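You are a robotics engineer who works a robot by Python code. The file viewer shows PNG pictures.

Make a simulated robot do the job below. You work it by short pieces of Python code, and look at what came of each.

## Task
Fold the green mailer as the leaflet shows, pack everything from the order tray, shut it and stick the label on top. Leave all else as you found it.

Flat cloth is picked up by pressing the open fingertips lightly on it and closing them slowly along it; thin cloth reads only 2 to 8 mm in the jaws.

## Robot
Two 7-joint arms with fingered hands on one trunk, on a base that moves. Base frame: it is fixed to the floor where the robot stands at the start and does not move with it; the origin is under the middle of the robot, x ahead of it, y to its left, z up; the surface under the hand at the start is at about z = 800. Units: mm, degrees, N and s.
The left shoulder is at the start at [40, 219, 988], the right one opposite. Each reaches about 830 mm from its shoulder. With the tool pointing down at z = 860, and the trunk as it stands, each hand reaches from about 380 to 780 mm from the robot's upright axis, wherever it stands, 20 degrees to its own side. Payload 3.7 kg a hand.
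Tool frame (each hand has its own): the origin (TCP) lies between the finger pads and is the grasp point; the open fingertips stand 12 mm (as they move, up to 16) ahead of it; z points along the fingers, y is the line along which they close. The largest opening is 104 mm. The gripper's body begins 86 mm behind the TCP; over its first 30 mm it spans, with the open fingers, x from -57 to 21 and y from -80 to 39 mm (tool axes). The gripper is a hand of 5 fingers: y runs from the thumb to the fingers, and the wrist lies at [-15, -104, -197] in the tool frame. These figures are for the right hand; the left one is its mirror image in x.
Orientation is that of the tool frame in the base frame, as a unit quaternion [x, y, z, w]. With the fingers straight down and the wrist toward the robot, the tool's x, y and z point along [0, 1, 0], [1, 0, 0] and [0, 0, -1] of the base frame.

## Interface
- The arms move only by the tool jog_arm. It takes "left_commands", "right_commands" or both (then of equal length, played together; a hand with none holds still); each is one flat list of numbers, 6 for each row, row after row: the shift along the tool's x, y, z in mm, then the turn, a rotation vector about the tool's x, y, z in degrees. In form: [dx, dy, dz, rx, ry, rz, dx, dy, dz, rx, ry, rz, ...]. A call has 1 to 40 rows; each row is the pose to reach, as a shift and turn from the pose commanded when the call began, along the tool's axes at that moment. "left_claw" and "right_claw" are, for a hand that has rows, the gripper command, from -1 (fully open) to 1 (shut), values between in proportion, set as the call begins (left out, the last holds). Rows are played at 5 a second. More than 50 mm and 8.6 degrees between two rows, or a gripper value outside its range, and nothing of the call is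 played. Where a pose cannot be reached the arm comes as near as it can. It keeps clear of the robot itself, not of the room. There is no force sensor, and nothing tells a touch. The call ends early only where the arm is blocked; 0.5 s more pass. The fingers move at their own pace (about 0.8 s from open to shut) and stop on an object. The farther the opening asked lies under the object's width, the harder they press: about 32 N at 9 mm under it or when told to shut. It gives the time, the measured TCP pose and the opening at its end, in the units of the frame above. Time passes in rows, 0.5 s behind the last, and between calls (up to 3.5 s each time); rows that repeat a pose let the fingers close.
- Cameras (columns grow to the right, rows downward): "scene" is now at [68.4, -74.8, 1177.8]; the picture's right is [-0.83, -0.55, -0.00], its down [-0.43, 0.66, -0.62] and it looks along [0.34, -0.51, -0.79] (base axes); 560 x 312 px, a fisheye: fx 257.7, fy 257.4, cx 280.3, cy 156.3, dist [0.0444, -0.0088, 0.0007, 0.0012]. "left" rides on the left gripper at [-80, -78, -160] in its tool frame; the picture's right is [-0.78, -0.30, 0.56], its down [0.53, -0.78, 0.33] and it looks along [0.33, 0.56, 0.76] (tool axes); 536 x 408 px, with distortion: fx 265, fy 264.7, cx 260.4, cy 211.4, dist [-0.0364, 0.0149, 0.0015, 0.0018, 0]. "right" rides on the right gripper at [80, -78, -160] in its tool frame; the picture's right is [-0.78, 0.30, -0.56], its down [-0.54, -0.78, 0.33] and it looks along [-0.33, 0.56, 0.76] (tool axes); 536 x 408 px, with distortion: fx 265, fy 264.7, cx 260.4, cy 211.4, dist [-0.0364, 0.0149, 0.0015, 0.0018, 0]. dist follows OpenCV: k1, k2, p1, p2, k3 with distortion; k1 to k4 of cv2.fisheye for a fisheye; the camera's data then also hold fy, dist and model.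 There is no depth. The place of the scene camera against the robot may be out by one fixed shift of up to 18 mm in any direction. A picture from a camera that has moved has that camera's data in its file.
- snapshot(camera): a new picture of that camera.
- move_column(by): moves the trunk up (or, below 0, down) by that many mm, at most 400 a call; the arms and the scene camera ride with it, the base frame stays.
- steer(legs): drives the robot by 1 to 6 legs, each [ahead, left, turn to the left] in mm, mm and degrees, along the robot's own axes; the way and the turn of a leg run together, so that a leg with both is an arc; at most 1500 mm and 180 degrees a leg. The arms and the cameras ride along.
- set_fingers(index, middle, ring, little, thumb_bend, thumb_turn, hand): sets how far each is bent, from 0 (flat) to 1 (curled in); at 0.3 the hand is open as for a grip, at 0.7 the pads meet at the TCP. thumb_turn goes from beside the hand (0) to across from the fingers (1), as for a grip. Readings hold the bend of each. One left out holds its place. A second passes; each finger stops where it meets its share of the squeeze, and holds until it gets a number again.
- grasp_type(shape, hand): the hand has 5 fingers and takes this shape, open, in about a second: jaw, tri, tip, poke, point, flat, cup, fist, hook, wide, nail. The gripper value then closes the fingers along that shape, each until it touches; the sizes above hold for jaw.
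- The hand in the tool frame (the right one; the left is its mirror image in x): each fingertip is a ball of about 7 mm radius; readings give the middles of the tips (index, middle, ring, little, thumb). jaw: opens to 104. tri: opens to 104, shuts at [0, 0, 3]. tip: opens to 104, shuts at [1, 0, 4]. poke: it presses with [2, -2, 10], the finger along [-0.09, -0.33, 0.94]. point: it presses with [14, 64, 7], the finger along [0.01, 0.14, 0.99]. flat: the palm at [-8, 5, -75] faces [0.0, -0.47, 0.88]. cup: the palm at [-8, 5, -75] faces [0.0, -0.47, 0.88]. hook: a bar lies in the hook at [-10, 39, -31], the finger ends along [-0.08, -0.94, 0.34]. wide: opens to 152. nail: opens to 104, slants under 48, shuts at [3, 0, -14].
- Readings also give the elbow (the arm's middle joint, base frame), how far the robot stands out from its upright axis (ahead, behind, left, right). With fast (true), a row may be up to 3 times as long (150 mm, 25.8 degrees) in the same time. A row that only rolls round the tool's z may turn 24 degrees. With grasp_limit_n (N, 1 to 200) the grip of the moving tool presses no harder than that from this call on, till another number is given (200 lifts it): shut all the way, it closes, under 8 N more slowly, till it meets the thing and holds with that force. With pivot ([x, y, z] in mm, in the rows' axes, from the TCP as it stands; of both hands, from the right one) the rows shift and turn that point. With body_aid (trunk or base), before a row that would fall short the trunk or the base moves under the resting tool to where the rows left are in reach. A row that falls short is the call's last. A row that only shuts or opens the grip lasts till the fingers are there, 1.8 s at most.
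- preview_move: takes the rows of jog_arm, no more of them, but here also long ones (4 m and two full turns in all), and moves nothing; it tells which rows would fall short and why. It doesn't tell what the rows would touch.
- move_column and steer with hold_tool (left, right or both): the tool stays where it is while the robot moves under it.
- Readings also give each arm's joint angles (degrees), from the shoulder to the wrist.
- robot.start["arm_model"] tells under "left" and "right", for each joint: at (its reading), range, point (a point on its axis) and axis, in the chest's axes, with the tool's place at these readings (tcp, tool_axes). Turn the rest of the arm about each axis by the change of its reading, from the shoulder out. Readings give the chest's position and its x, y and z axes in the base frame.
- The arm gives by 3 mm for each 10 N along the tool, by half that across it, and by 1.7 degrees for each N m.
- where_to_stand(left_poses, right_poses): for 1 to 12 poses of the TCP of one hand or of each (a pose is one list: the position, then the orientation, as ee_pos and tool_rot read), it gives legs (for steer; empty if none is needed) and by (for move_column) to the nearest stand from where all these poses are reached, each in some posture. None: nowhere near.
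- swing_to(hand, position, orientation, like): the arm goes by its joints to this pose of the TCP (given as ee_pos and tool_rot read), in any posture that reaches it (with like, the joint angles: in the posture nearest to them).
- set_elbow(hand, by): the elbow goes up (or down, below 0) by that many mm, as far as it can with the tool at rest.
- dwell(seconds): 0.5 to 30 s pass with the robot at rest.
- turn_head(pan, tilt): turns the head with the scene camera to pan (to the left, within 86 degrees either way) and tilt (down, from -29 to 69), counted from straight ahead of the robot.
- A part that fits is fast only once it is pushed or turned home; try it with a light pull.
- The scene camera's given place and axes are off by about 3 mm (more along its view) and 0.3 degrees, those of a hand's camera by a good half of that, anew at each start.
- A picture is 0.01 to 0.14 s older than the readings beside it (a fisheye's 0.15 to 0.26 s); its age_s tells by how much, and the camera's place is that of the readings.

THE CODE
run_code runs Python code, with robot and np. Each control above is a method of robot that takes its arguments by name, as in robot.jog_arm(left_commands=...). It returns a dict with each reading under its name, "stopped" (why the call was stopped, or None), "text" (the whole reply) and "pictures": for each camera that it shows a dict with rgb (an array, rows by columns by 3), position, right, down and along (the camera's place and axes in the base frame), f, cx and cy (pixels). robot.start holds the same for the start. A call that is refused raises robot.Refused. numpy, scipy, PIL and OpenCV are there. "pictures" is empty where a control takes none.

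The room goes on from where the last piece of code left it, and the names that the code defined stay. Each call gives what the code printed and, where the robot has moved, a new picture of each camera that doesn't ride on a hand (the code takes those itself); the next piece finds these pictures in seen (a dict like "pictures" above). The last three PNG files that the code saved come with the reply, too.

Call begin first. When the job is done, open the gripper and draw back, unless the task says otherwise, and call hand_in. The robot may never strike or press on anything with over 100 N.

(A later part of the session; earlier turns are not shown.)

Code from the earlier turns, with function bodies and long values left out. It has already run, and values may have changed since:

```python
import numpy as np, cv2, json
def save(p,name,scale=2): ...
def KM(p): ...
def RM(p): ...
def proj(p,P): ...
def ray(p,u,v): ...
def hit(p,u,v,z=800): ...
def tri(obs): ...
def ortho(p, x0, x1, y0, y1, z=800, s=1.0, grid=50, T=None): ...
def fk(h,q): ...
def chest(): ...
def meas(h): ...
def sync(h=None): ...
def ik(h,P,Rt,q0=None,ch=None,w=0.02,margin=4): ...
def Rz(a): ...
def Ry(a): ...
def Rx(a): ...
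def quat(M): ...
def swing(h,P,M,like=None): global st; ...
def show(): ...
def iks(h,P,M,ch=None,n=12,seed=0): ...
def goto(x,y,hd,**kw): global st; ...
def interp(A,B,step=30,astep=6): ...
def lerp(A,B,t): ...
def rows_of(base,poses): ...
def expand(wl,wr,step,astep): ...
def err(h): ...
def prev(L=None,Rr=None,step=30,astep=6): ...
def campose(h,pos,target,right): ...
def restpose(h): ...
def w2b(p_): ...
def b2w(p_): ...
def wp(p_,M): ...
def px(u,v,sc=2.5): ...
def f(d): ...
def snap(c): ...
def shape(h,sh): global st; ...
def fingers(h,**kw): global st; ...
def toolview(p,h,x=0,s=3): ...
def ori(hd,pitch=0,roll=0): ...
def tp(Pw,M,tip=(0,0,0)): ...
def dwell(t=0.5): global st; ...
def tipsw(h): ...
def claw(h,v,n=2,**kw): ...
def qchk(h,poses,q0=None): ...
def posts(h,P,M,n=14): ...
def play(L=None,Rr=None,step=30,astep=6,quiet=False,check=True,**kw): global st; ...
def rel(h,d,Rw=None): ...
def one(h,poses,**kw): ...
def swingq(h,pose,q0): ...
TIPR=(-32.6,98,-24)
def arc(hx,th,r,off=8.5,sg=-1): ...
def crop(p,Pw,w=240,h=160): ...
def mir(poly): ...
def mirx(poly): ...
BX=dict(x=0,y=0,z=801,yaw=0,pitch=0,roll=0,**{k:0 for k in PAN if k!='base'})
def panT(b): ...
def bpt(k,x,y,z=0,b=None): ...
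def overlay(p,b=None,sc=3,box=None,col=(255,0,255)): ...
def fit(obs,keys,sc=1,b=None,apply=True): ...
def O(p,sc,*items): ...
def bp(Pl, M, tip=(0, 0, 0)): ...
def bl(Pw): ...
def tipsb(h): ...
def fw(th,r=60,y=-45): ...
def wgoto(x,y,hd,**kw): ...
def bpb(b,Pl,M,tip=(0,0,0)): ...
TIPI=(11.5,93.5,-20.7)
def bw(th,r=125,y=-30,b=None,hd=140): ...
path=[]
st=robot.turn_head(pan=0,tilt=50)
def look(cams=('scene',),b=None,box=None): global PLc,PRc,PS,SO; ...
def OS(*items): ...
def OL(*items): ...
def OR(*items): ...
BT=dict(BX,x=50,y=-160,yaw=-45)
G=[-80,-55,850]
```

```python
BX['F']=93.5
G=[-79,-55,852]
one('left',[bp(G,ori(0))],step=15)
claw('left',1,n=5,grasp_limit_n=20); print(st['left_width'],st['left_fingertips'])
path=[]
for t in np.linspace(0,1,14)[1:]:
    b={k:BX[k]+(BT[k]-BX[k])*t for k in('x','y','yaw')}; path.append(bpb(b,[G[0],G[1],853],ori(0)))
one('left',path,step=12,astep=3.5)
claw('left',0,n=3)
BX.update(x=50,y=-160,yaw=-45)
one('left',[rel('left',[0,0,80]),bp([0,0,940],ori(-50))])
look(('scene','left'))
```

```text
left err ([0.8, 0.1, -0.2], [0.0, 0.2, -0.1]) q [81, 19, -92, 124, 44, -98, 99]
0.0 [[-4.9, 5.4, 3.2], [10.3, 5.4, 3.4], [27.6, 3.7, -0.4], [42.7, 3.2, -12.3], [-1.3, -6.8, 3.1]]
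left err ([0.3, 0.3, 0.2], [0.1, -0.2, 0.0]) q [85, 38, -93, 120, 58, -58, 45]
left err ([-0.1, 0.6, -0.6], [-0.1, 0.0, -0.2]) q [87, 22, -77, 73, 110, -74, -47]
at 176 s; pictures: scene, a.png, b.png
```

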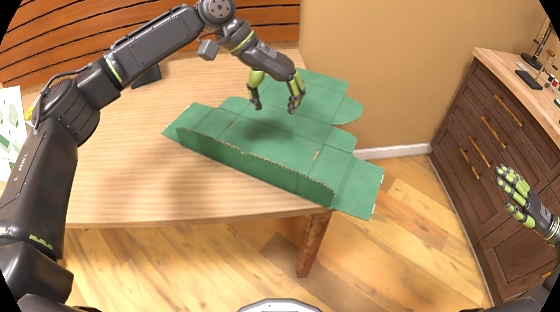

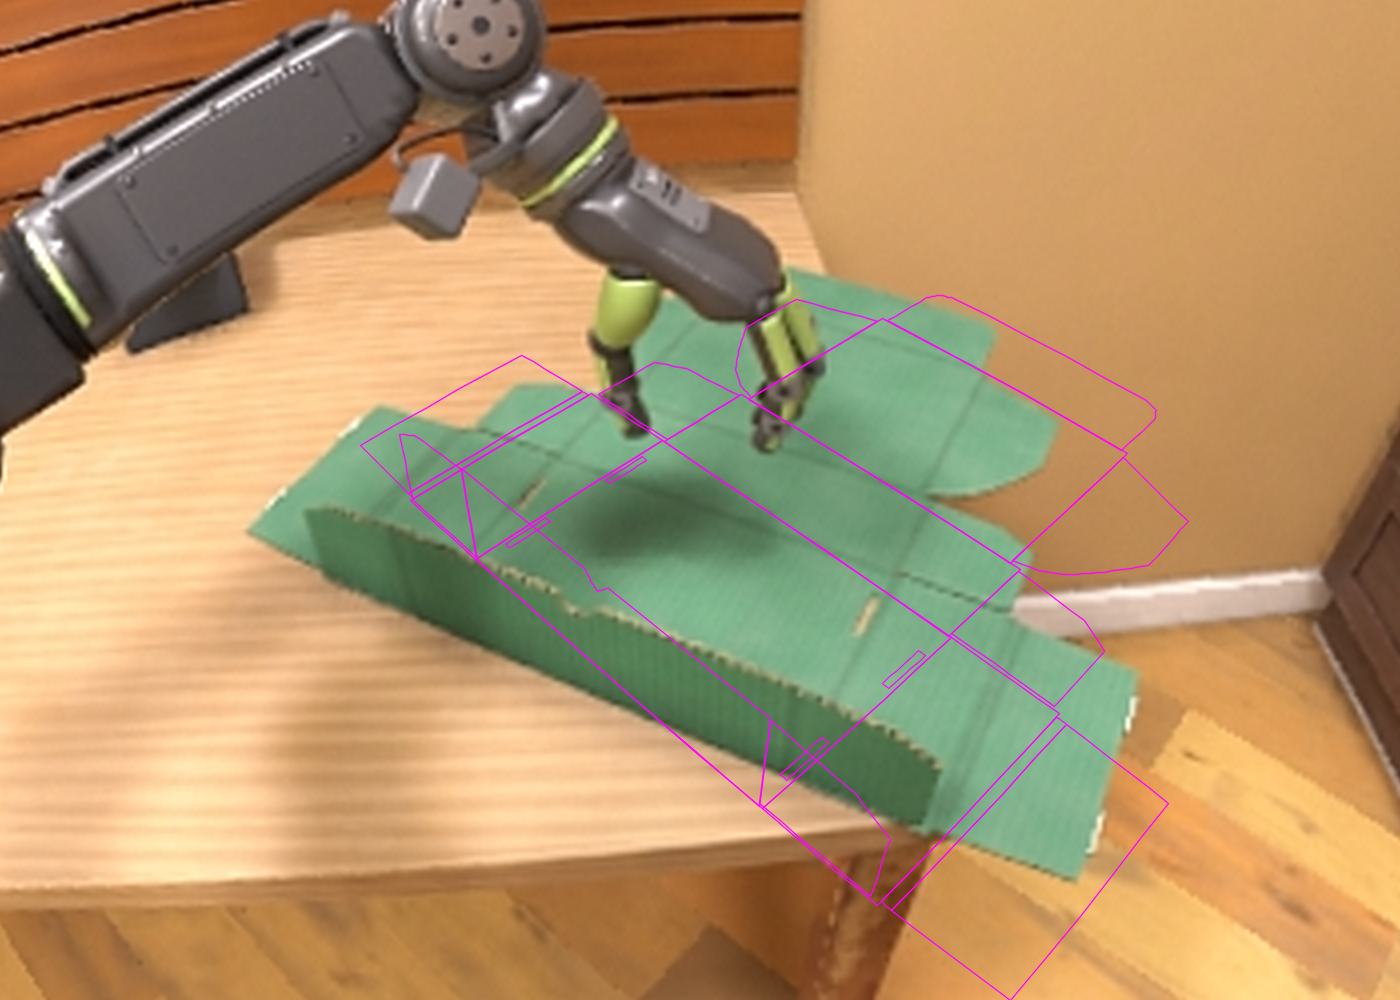

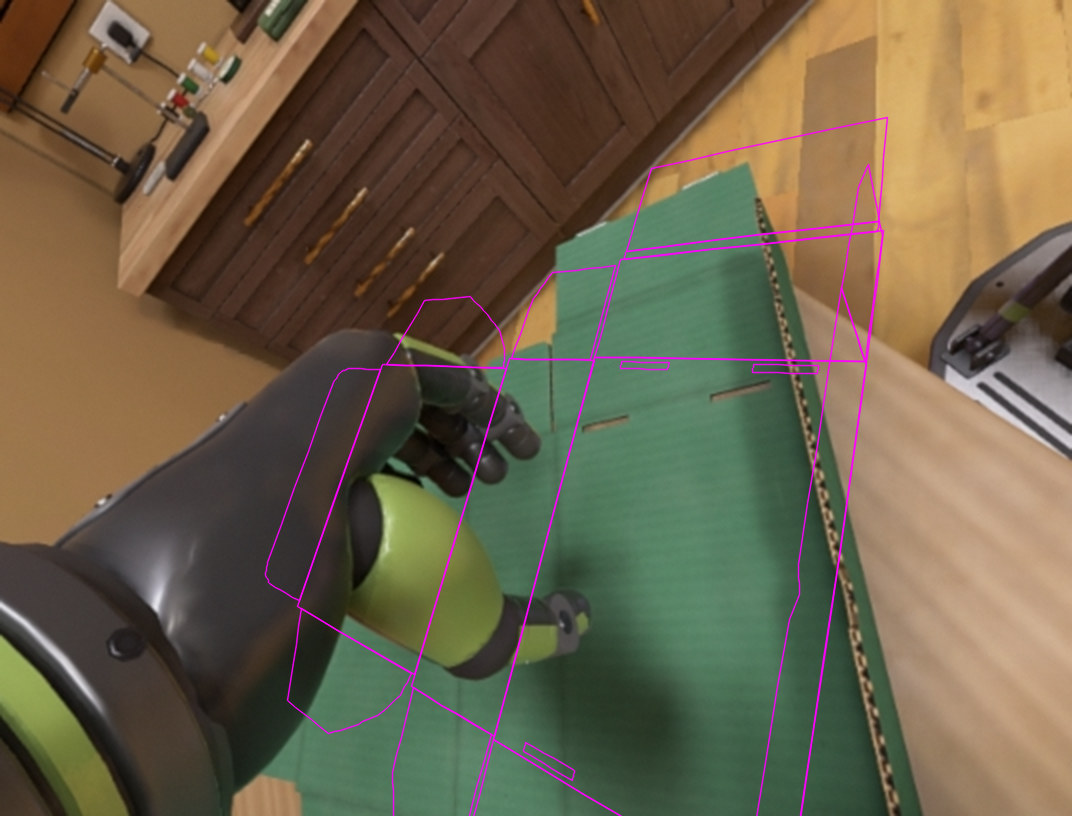

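```python
BX.update(yaw=-27)
fit(OS(('base',(43,122.5),(529,494)),('base',(43,-122.5),(866,617)),('IL',(-76,289),(248,531)),('IR',(-76,-289),(1076,880)),('IR',(76,-289),(1136,672)),('DR',(289,-187),(1058,421)))+OL(('base',(-43,-122.5),(740,391)),('base',(43,-122.5),(606,423)),('IR',(-76,-289),(747,163))),['x','y','yaw'])
for x in(-96,50,100,150,200,250,300): print(bl([x,-328+(x+96)*66/536,800]).round())
```

```text
{'x': 51.6, 'y': -129.9, 'yaw': -26.2} res 1.0
[ -45. -243.  800.]
[  78. -162.  800.]
[ 120. -135.  800.]
[ 162. -107.  800.]
[205. -80. 800.]
[247. -52. 800.]
[289. -24. 800.]
at 176 s; pictures: none, as the robot has not moved
```

```python
one('left',[rel('left',[-100,30,60])],quiet=True,left_claw=-0.9)
one('right',[tp([-200,-520,960],ori(45,45),TIPR)])
wgoto(-372,-205,0)
st=robot.move_column(by=-60); sync()
fingers('right',thumb_bend=1,thumb_turn=0.62); dwell(0.5); print(st['right_fingertips'])
def bw(th,r=135):
    x,z=arc(82,th,r,sg=1); f=np.clip(th/60,0,1); g=np.clip(th/147,0,1)
    return bp([x,-108+50*f,z],ori(92+36*f,53-30*g),TIPI)
qchk('right',[bw(t) for t in(-5,30,60,90,120,147)],[60,51,-71,69,-27,66,84])
qchk('left',[bp([0,10,812],ori(-70)),bp([-35,238,812],ori(-70))])
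show()
```

```text
right err ([0.9, 1.7, -0.0], [0.0, 0.2, -0.1]) q [-35, 125, -68, 121, 59, 95, -10]
base [-150.8, -315.6, -31.4] None
W [-371. -203.    0.] -0.1
[[10.9, 94.1, -22.3], [-10.1, 106.1, -19.5], [-32.9, 98.7, -24.4], [-54.5, 76.4, -36.7], [39.3, 39.8, -45.8]]
right [ 192. -363.  696.] [ 42.  38. -58.  55. -14.  57.  64.] 0.0
right [ 203. -344.  781.] [ 62.  33. -67.  45. -24.  74.  79.] 0.0
right [ 190. -305.  839.] [ 75.  22. -73.  32. -29.  92.  83.] 0.0
right [ 132. -283.  868.] [ 75.  37. -75.  68. -33.  74.  97.] 0.0
right [  72. -260.  861.] [ 76.  44. -78.  90. -39.  61. 107.] 0.0
right [  29. -244.  828.] [ 76.  46. -84. 101. -47.  53. 113.] 0.0
left [  56. -121.  812.] [ 81.  43. -82. 102. 108. -65. -43.] 0.0
left [125.  99. 812.] [ 79.  55. -76.  71. 119. -86. -81.] 0.0
left [222.7, -500.6, 939.7] [0.949, -0.315, -0.001, 0.001] w 94.7 q [94.4, 36.2, -76.1, 100.2, 114.9, -73.1, -30.2] elb [309.1, -142.9, 1056.7]
right [-165.4, -733.0, 814.3] [0.574, 0.724, 0.3, 0.238] w 50.4 q [-35.1, 124.7, -67.5, 120.1, 58.5, 95.0, -9.4] elb [-286.8, -807.3, 1163.8]
t 184.4 base [-150.9, -315.5, -31.4] chest [-154.5, -317.6, 1031.5] stopped None
at 184 s; pictures: scene
```

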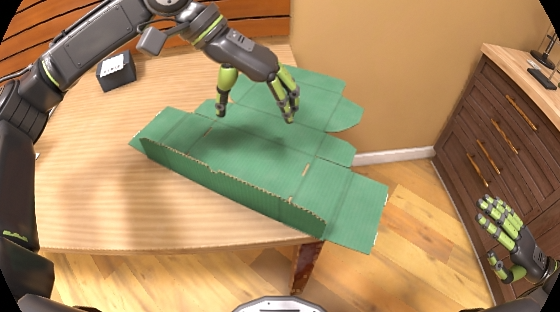

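```python
print(st['right_bend'])
Mr=ori(55,53)
one('right',[tp([-80,-560,1020],Mr,TIPI)],check=True)
swingq('right',tp([120,-560,1000],Mr,TIPI),[55,55,-60,70,-14,57,64])
print(st['right_bend'],st['right_fingertips'])
one('left',[bp([0,10,840],ori(-70))])
one('left',[bp([0,10,809],ori(-70))],step=10)
print(tipsb('left'))
look(('scene',))
```

```text
[0.0, 0.0, 0.0, 0.0, 0.99, 0.06]
right err ([-1.0, -2.1, -1.6], [-0.3, 0.3, 0.2]) q [-10, 132, -63, 108, 52, 97, 25]
right swung ([0.0, -0.3, -1.1], [-0.0, 0.2, -0.0]) [41, 84, -52, 79, 3, 61, 78]
[0.0, 0.0, 0.0, 0.0, 0.97, 0.06] [[11.5, 94.7, -23.0], [-10.1, 106.1, -19.5], [-32.9, 98.7, -24.4], [-54.5, 76.4, -36.7], [37.6, 41.2, -46.9]]
left err ([0.2, -1.1, -0.6], [0.1, 0.1, 0.4]) q [84, 44, -81, 102, 110, -67, -42]
left err ([0.4, -1.1, 4.3], [-0.9, 0.3, 0.3]) q [80, 44, -81, 102, 108, -64, -44]
[[ 13.7 -45.7 811.1]
 [ 31.5 -39.5 809.5]
 [ 46.6 -34.9 813.6]
 [ 61.2 -28.4 832. ]
 [-18.6  63.4 809.9]]
at 191 s; pictures: scene, a.png
```

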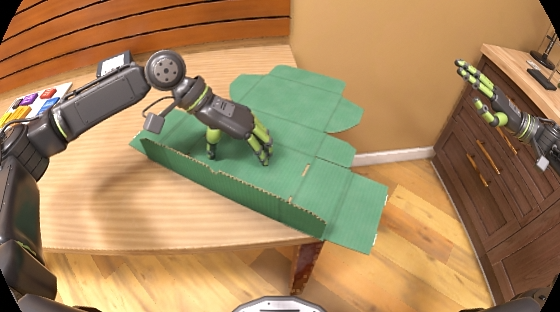

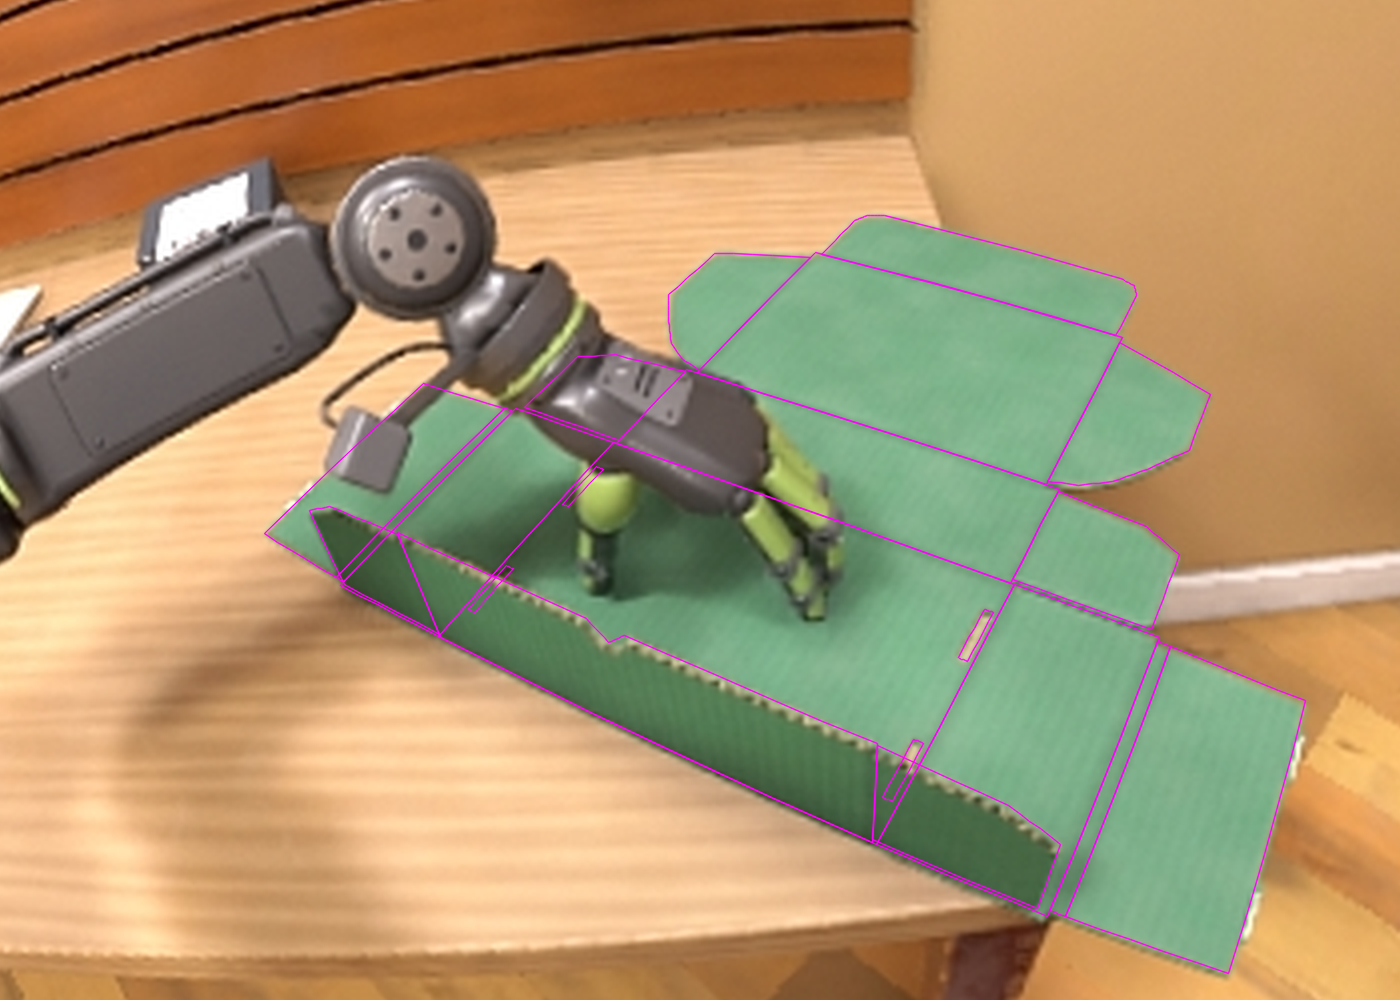

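```python
fingers('right',thumb_bend=0.3); fingers('right',thumb_turn=0.7); fingers('right',thumb_bend=0.9); dwell(0.5); print(st['right_bend'],st['right_fingertips'])
M0=ori(92,53)
one('right',[bp([215,-250,900],M0,TIPI),bp([215,-250,775],M0,TIPI)],step=20)
one('right',[bp([219,-110,778],M0,TIPI)],step=15)
print(tipsb('right'))
one('right',[bw(t) for t in np.arange(0,46,3)],step=10)
look(('scene','left'),dict(BX,B=38,lid=19))
```

```text
[0.0, 0.0, 0.0, 0.0, 1.0, 0.45] [[11.2, 96.6, -23.4], [-10.1, 106.1, -19.5], [-32.9, 98.7, -24.4], [-54.5, 76.4, -36.7], [32.7, 23.4, -19.4]]
right err ([-0.8, -0.1, 0.6], [0.1, 0.1, -0.3]) q [36, 52, -57, 53, -8, 72, 60]
right err ([-0.2, -0.9, 0.6], [0.1, 0.2, -0.3]) q [43, 38, -61, 52, -12, 58, 62]
[[ 220.4 -110.6  782.7]
 [ 241.4 -101.1  787.8]
 [ 264.5 -108.8  784.8]
 [ 286.7 -131.4  774.4]
 [ 188.6 -157.2  731.5]]
right err ([1.9, -1.1, -0.7], [0.1, 0.2, -0.1]) q [69, 29, -73, 38, -25, 83, 81]
at 206 s; pictures: scene, a.png, b.png
```

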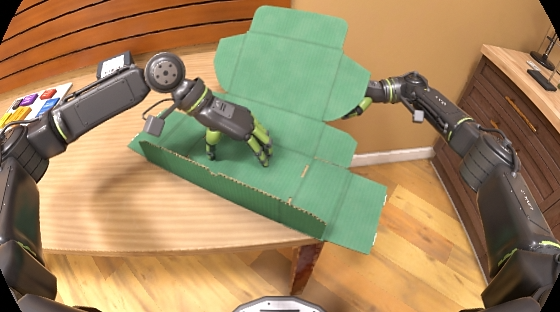

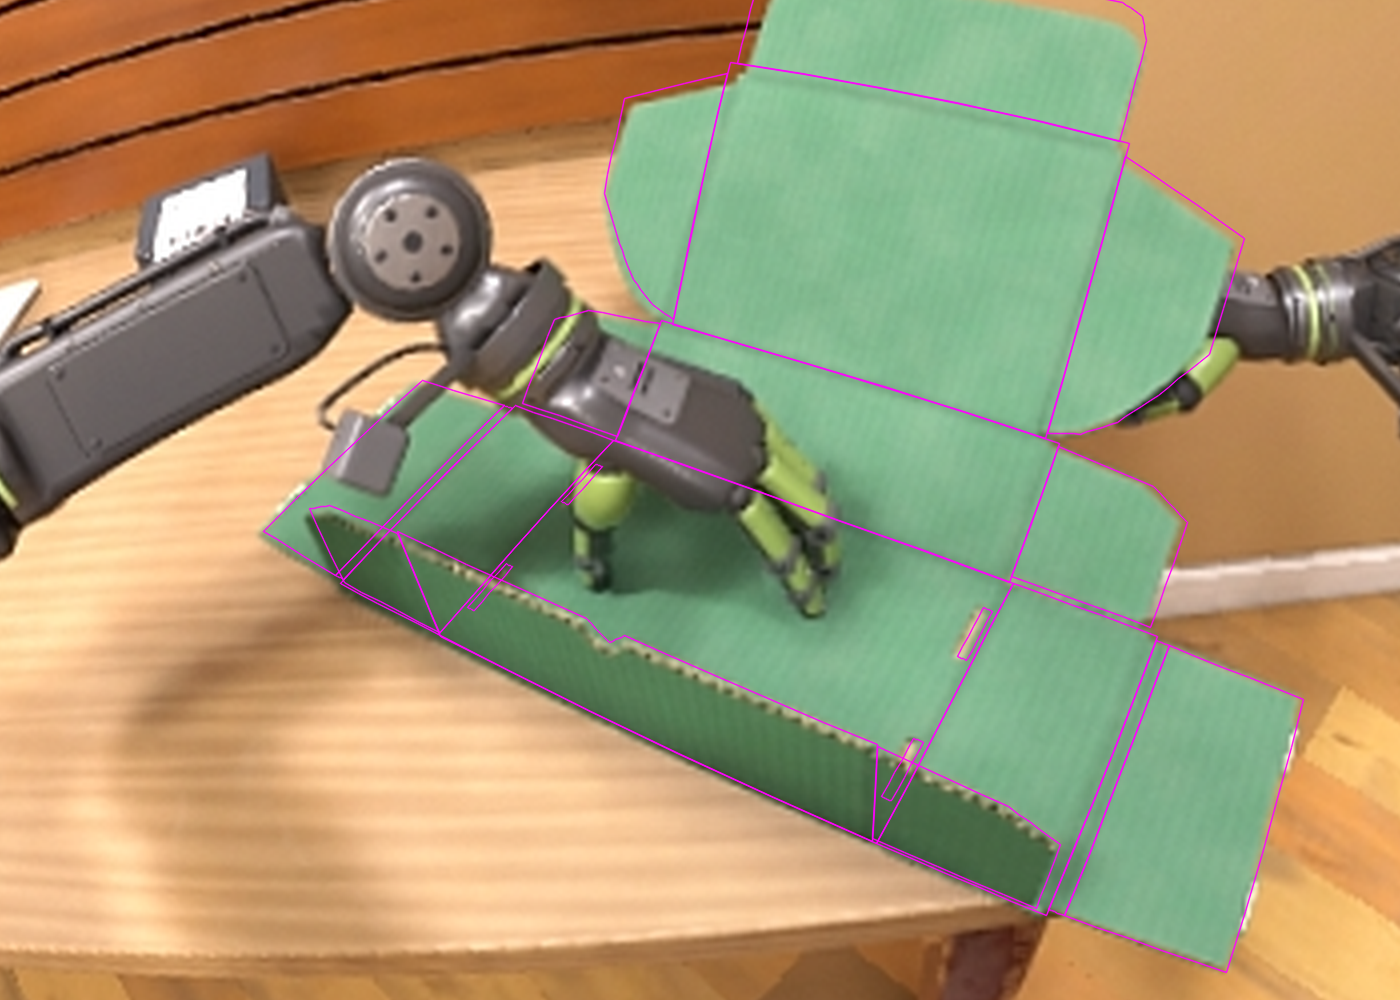

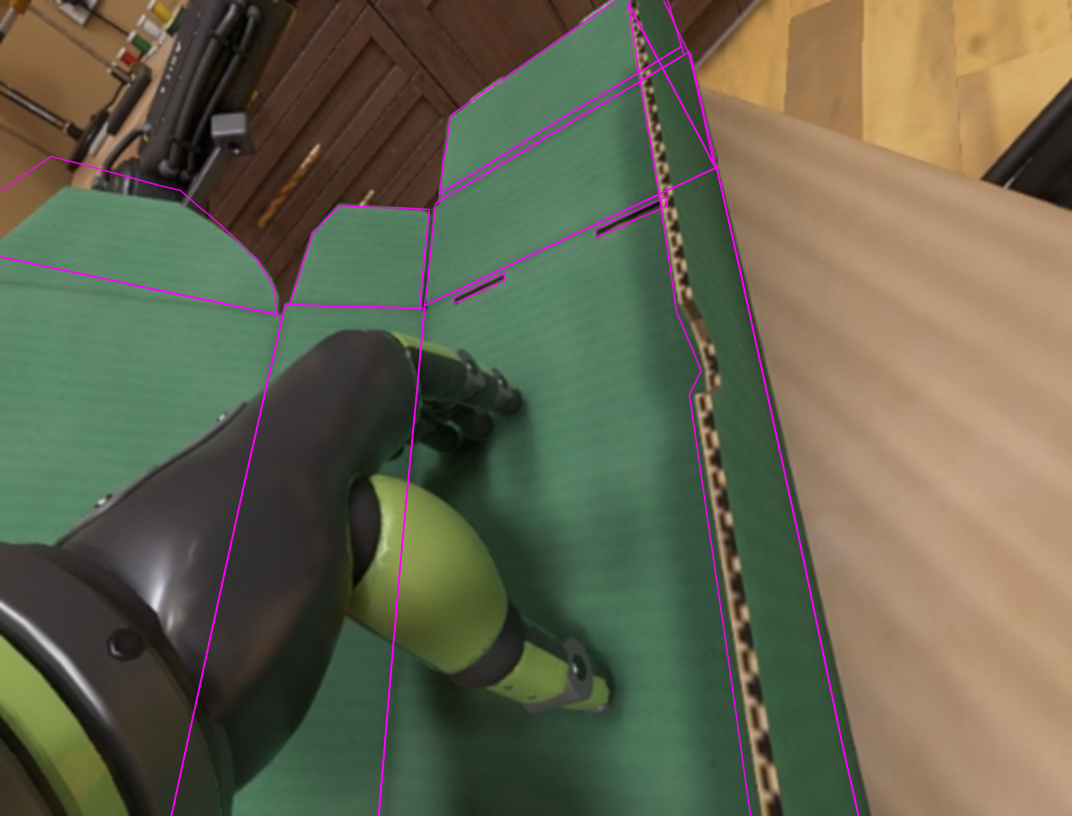

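```python
one('right',[bw(t) for t in np.arange(48,86,3)],step=10)
one('right',[bw(t) for t in np.arange(82,39,-3)],step=10)
one('left',[rel('left',[0,0,30]),bp([-20,130,850],ori(-80))],left_claw=0,grasp_limit_n=200)
one('left',[bp([-32,247,840],ori(-85))])
one('left',[bp([-32,247,807],ori(-85))],step=10)
print(tipsb('left'))
BX.update(B=38,lid=0)
look(('scene',))
```

```text
right err ([1.4, -1.0, 0.8], [0.2, 0.1, -0.4]) q [76, 36, -77, 63, -30, 76, 94]
right err ([-0.2, -0.1, -0.4], [0.2, 0.1, 0.1]) q [67, 30, -71, 41, -24, 80, 80]
left err ([-0.8, -2.6, -0.6], [-0.3, -0.0, 0.2]) q [83, 50, -77, 87, 120, -84, -70]
left err ([1.3, -1.0, 0.9], [-0.4, 0.3, -0.0]) q [83, 48, -76, 61, 119, -100, -94]
left err ([-0.8, -2.3, 8.1], [-0.3, 0.2, -0.0]) q [80, 48, -76, 60, 118, -98, -96]
[[-3.360e+01  2.128e+02  8.113e+02]
 [-1.680e+01  2.140e+02  8.116e+02]
 [-3.000e-01  2.136e+02  8.140e+02]
 [ 1.530e+01  2.133e+02  8.272e+02]
 [-3.300e+01  2.795e+02  8.123e+02]]
at 220 s; pictures: scene, a.png
```

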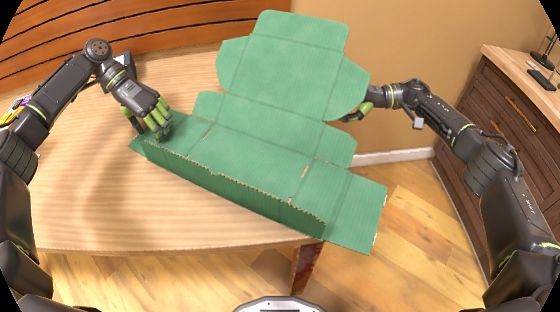

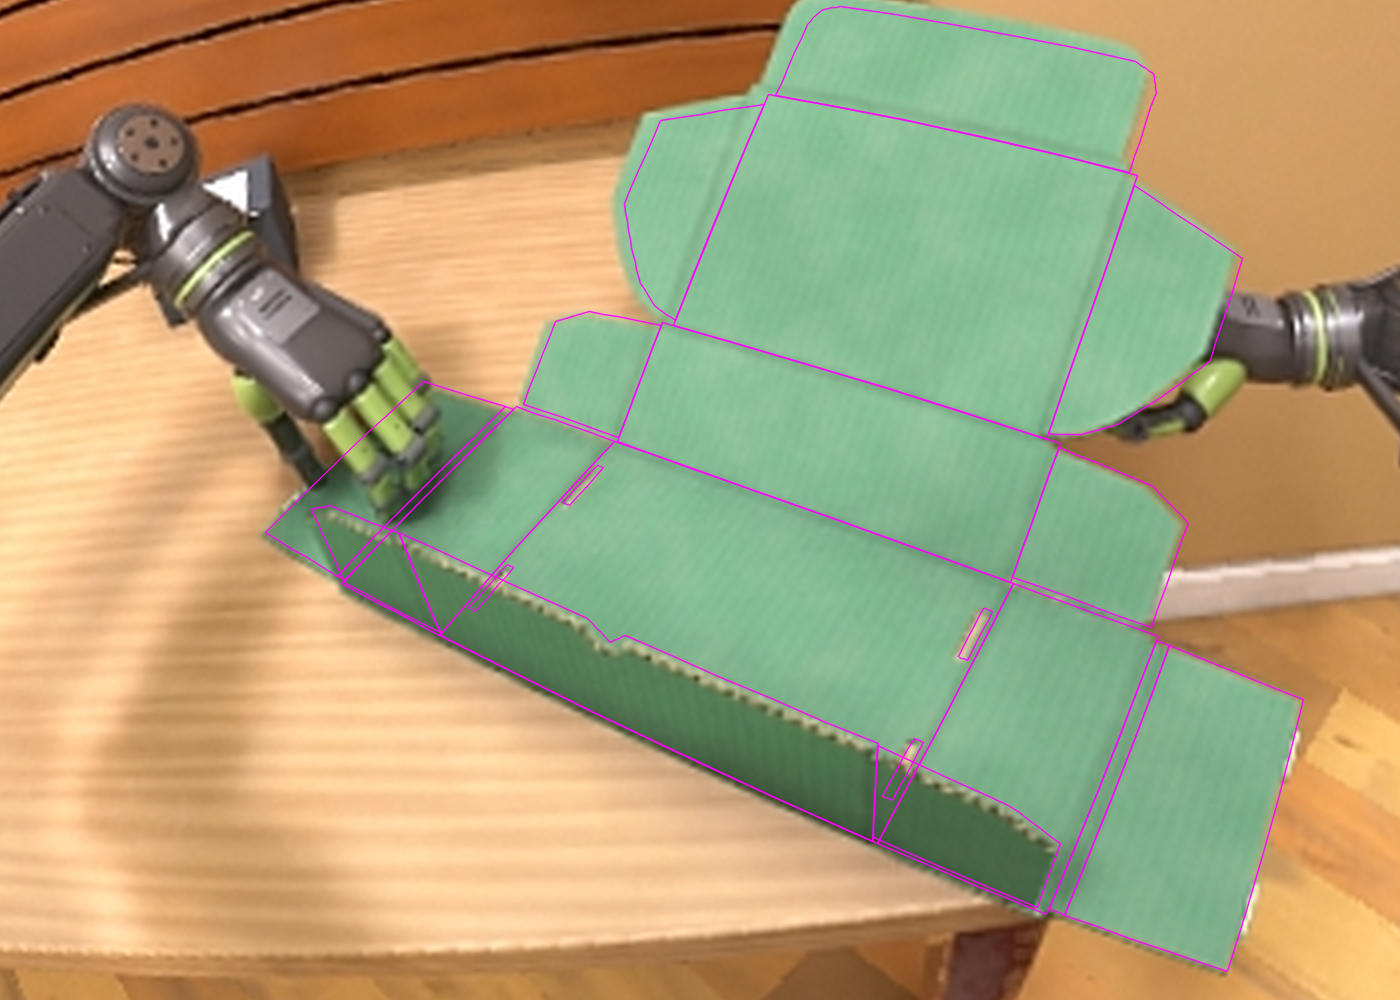

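```python
np.set_printoptions(suppress=True)
one('right',[bw(t,r=130) for t in np.arange(43,122,3)],step=10)
look(('scene','left'),dict(BX,B=114,lid=14))
```

```text
right err ([-1.1, -0.2, -0.0], [0.0, 0.1, 0.1]) q [78, 44, -83, 90, -36, 60, 104]
at 225 s; pictures: scene, a.png, b.png
```

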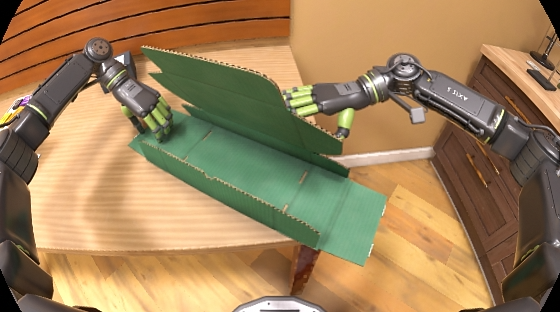

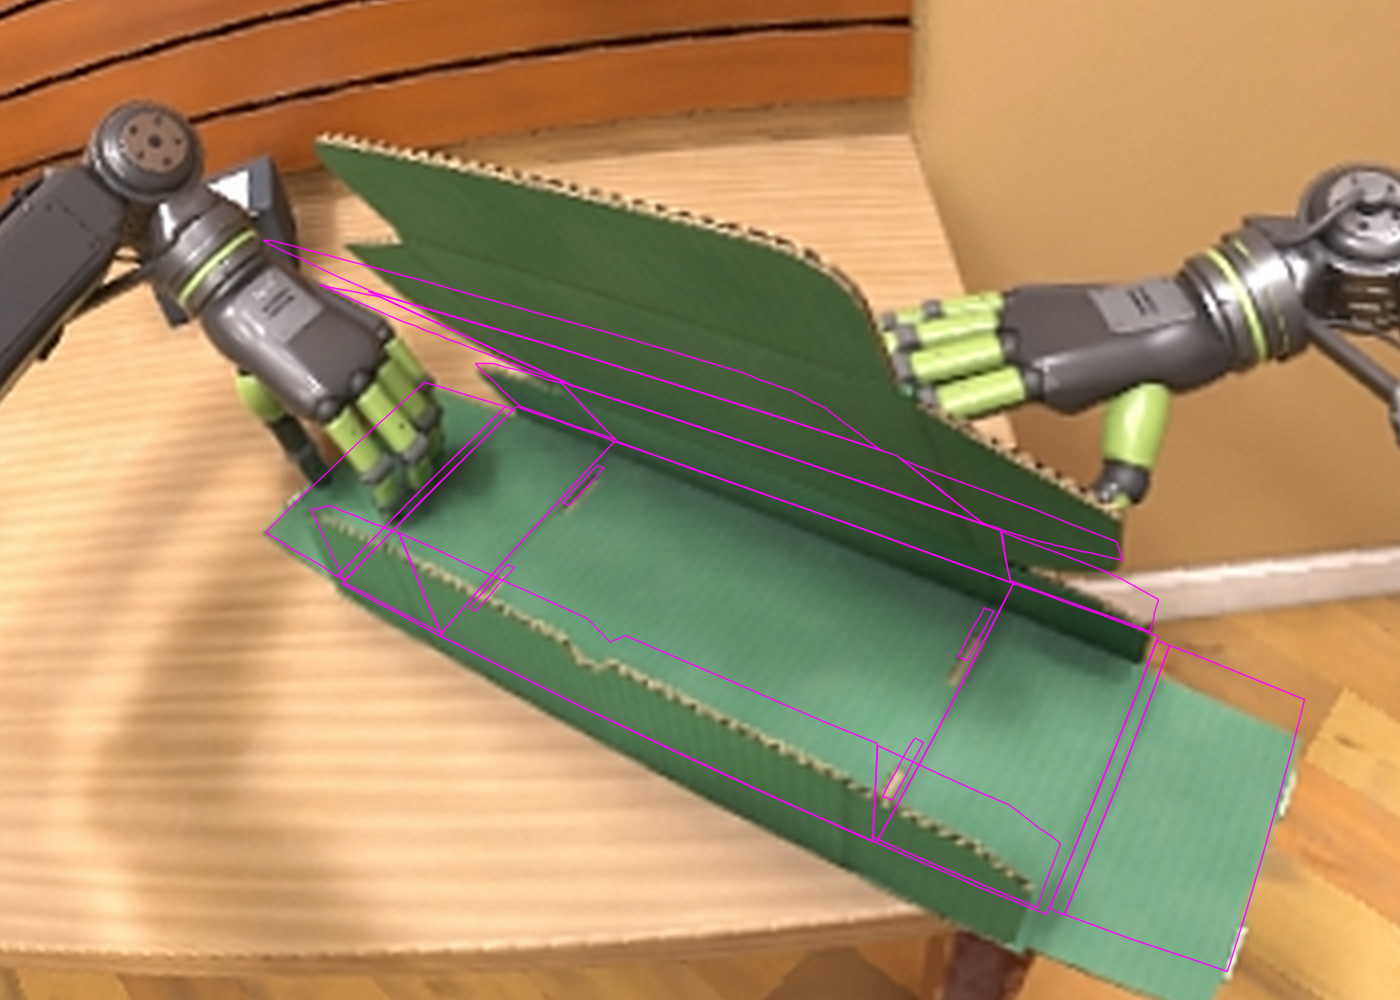

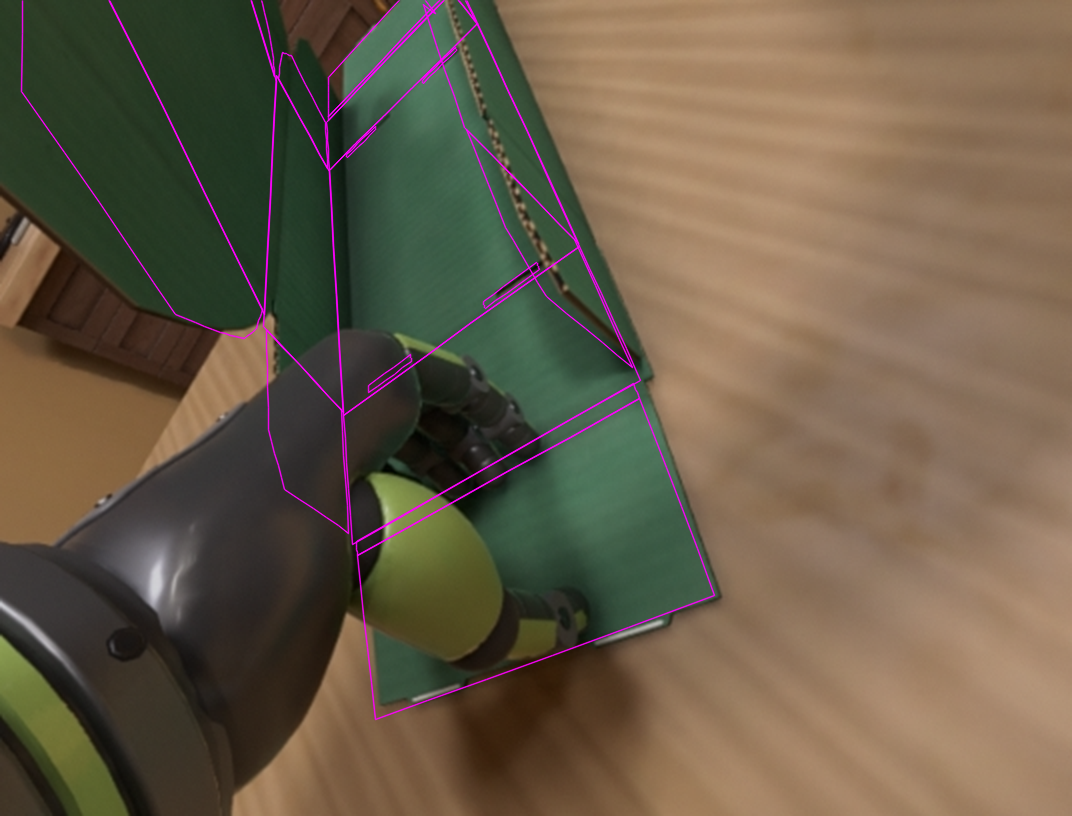

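```python
BX.update(B=105,lid=12)
fit(OS(('base',(43,122.5),(580,497)),('base',(43,-122.5),(964,660)),('base',(-43,-122.5),(898,785)),('IR',(76,-289),(1297,735)),('F',(-149,0),(592,668)),('DL',(289,187),(345,245)),('DR',(289,-187),(1122,512)),('BL',(142,203),(476,372)))+OL(('IL',(-76,289),(720,599)),('IL',(76,289),(381,706))),['x','y','yaw','B','lid','F'])
one('right',[bw(t,r=128) for t in np.arange(118,147,3)],step=10)
look(('scene','left'),dict(BX,B=139,lid=14))
```

```text
{'x': 41.1, 'y': -126.1, 'yaw': -28.1, 'B': 114.5, 'lid': 2.8, 'F': 90.8} res 2.7
right err ([-0.8, -0.8, 2.1], [0.4, 0.5, -0.1]) q [79, 47, -88, 104, -45, 48, 113]
at 228 s; pictures: scene, a.png, b.png
```

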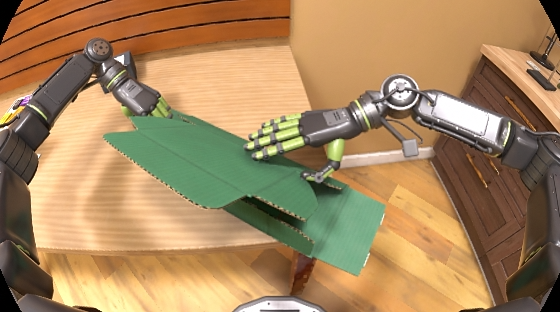

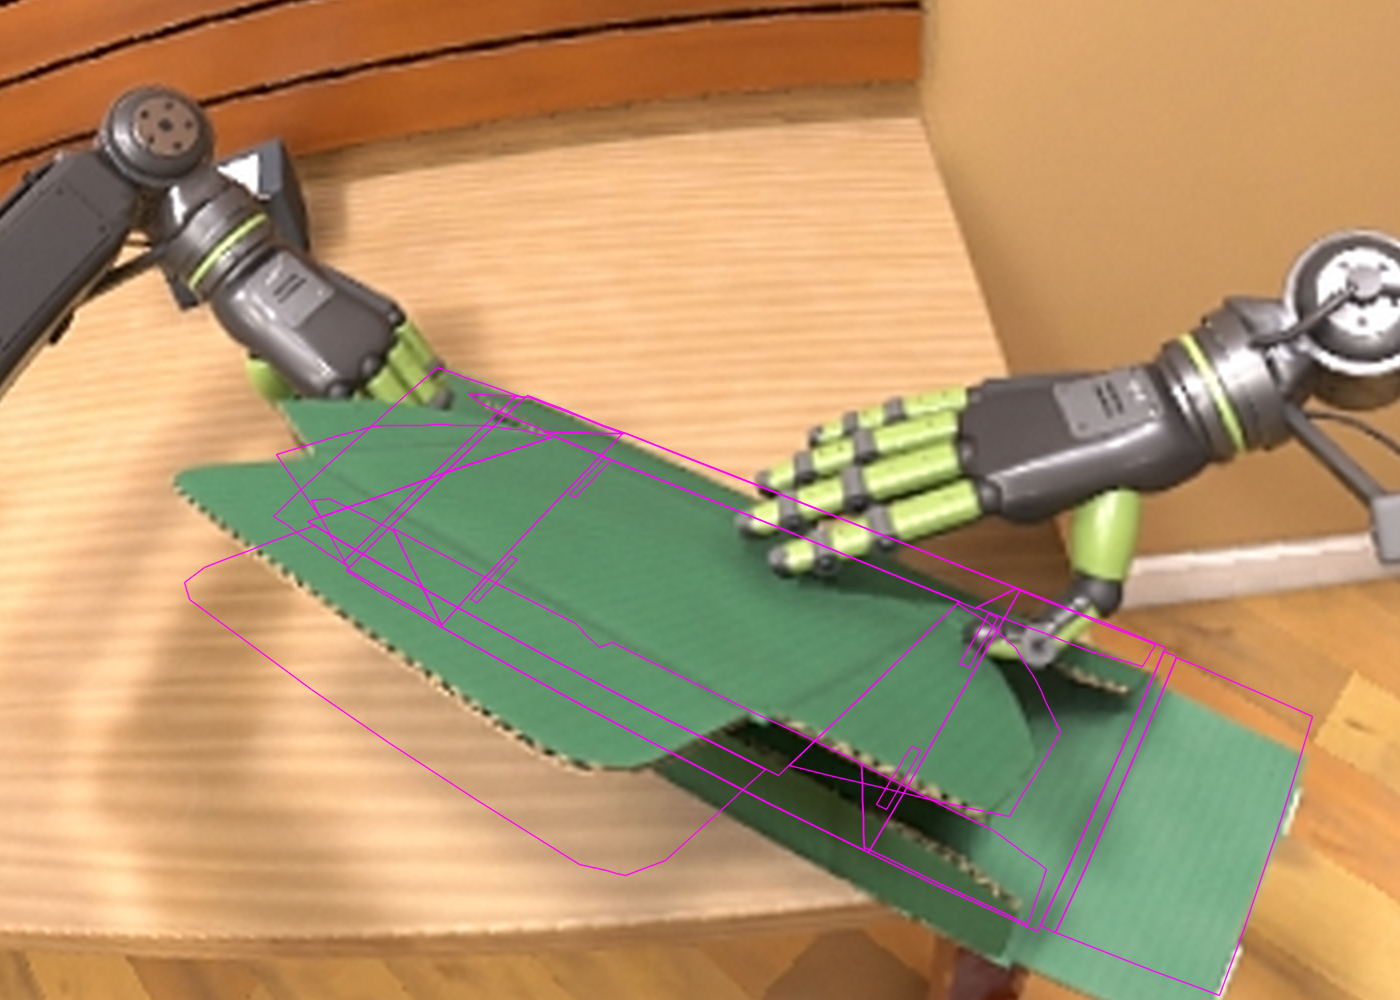

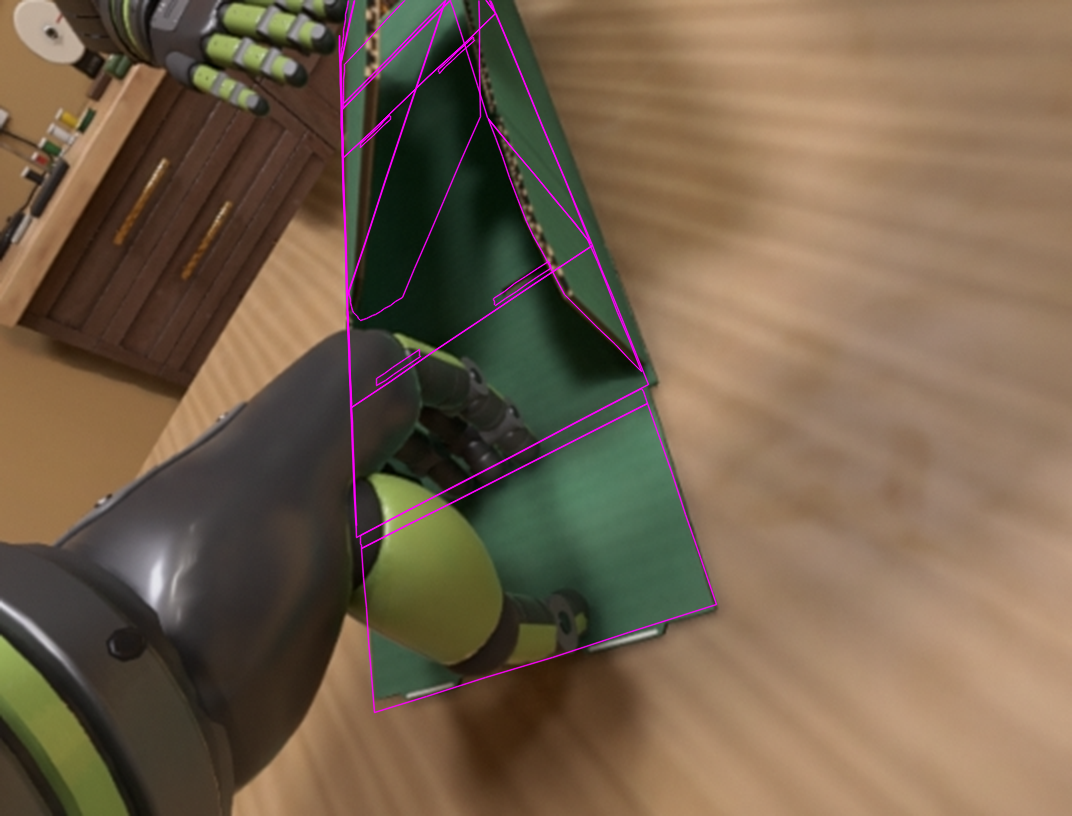

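```python
BX.update(B=137,lid=5)
fit(OS(('IR',(76,-289),(1303,760)),('DL',(289,187),(280,401)),('DR',(289,-187),(983,820)),('BR',(142,-203),(1130,688)),('T',(387,108),(174,480)))+OL(('IL',(-76,289),(718,607)),('IL',(76,289),(377,700))),['x','y','yaw','B','lid'])
```

```text
{'x': 28.2, 'y': -120.7, 'yaw': -30.8, 'B': 134.9, 'lid': 9.1} res 4.0
at 228 s; pictures: none, as the robot has not moved
```

```python
print(tipsb('right'))
one('right',[bw(t,r=125) for t in (140,144,147)],step=10)
print(tipsb('right'))
pq=snap('left')
one('right',[bw(t,r=128) for t in np.arange(143,70,-4)],step=12)
BX.update(B=93,lid=0)
look(('scene','left')); save(overlay(pq,dict(BX,B=141,lid=9),sc=2),'c.png',1)
```

```text
[[  -1.5  -57.4  889.1]
 [   8.9  -34.1  889.2]
 [  31.2  -26.1  890.8]
 [  64.2  -31.3  892.9]
 [  20.  -139.3  871.2]]
right err ([-0.3, 0.9, 2.9], [0.6, 0.2, 0.1]) q [80, 50, -91, 110, -48, 42, 118]
[[ -19.8  -57.8  885.1]
 [  -8.3  -35.   885.3]
 [  14.3  -28.   887. ]
 [  47.   -34.6  889.2]
 [  -1.9 -140.6  867.2]]
right err ([0.9, -0.1, 0.7], [0.1, 0.0, 0.1]) q [71, 41, -76, 71, -28, 69, 92]
at 234 s; pictures: scene, a.png, b.png, c.png
```

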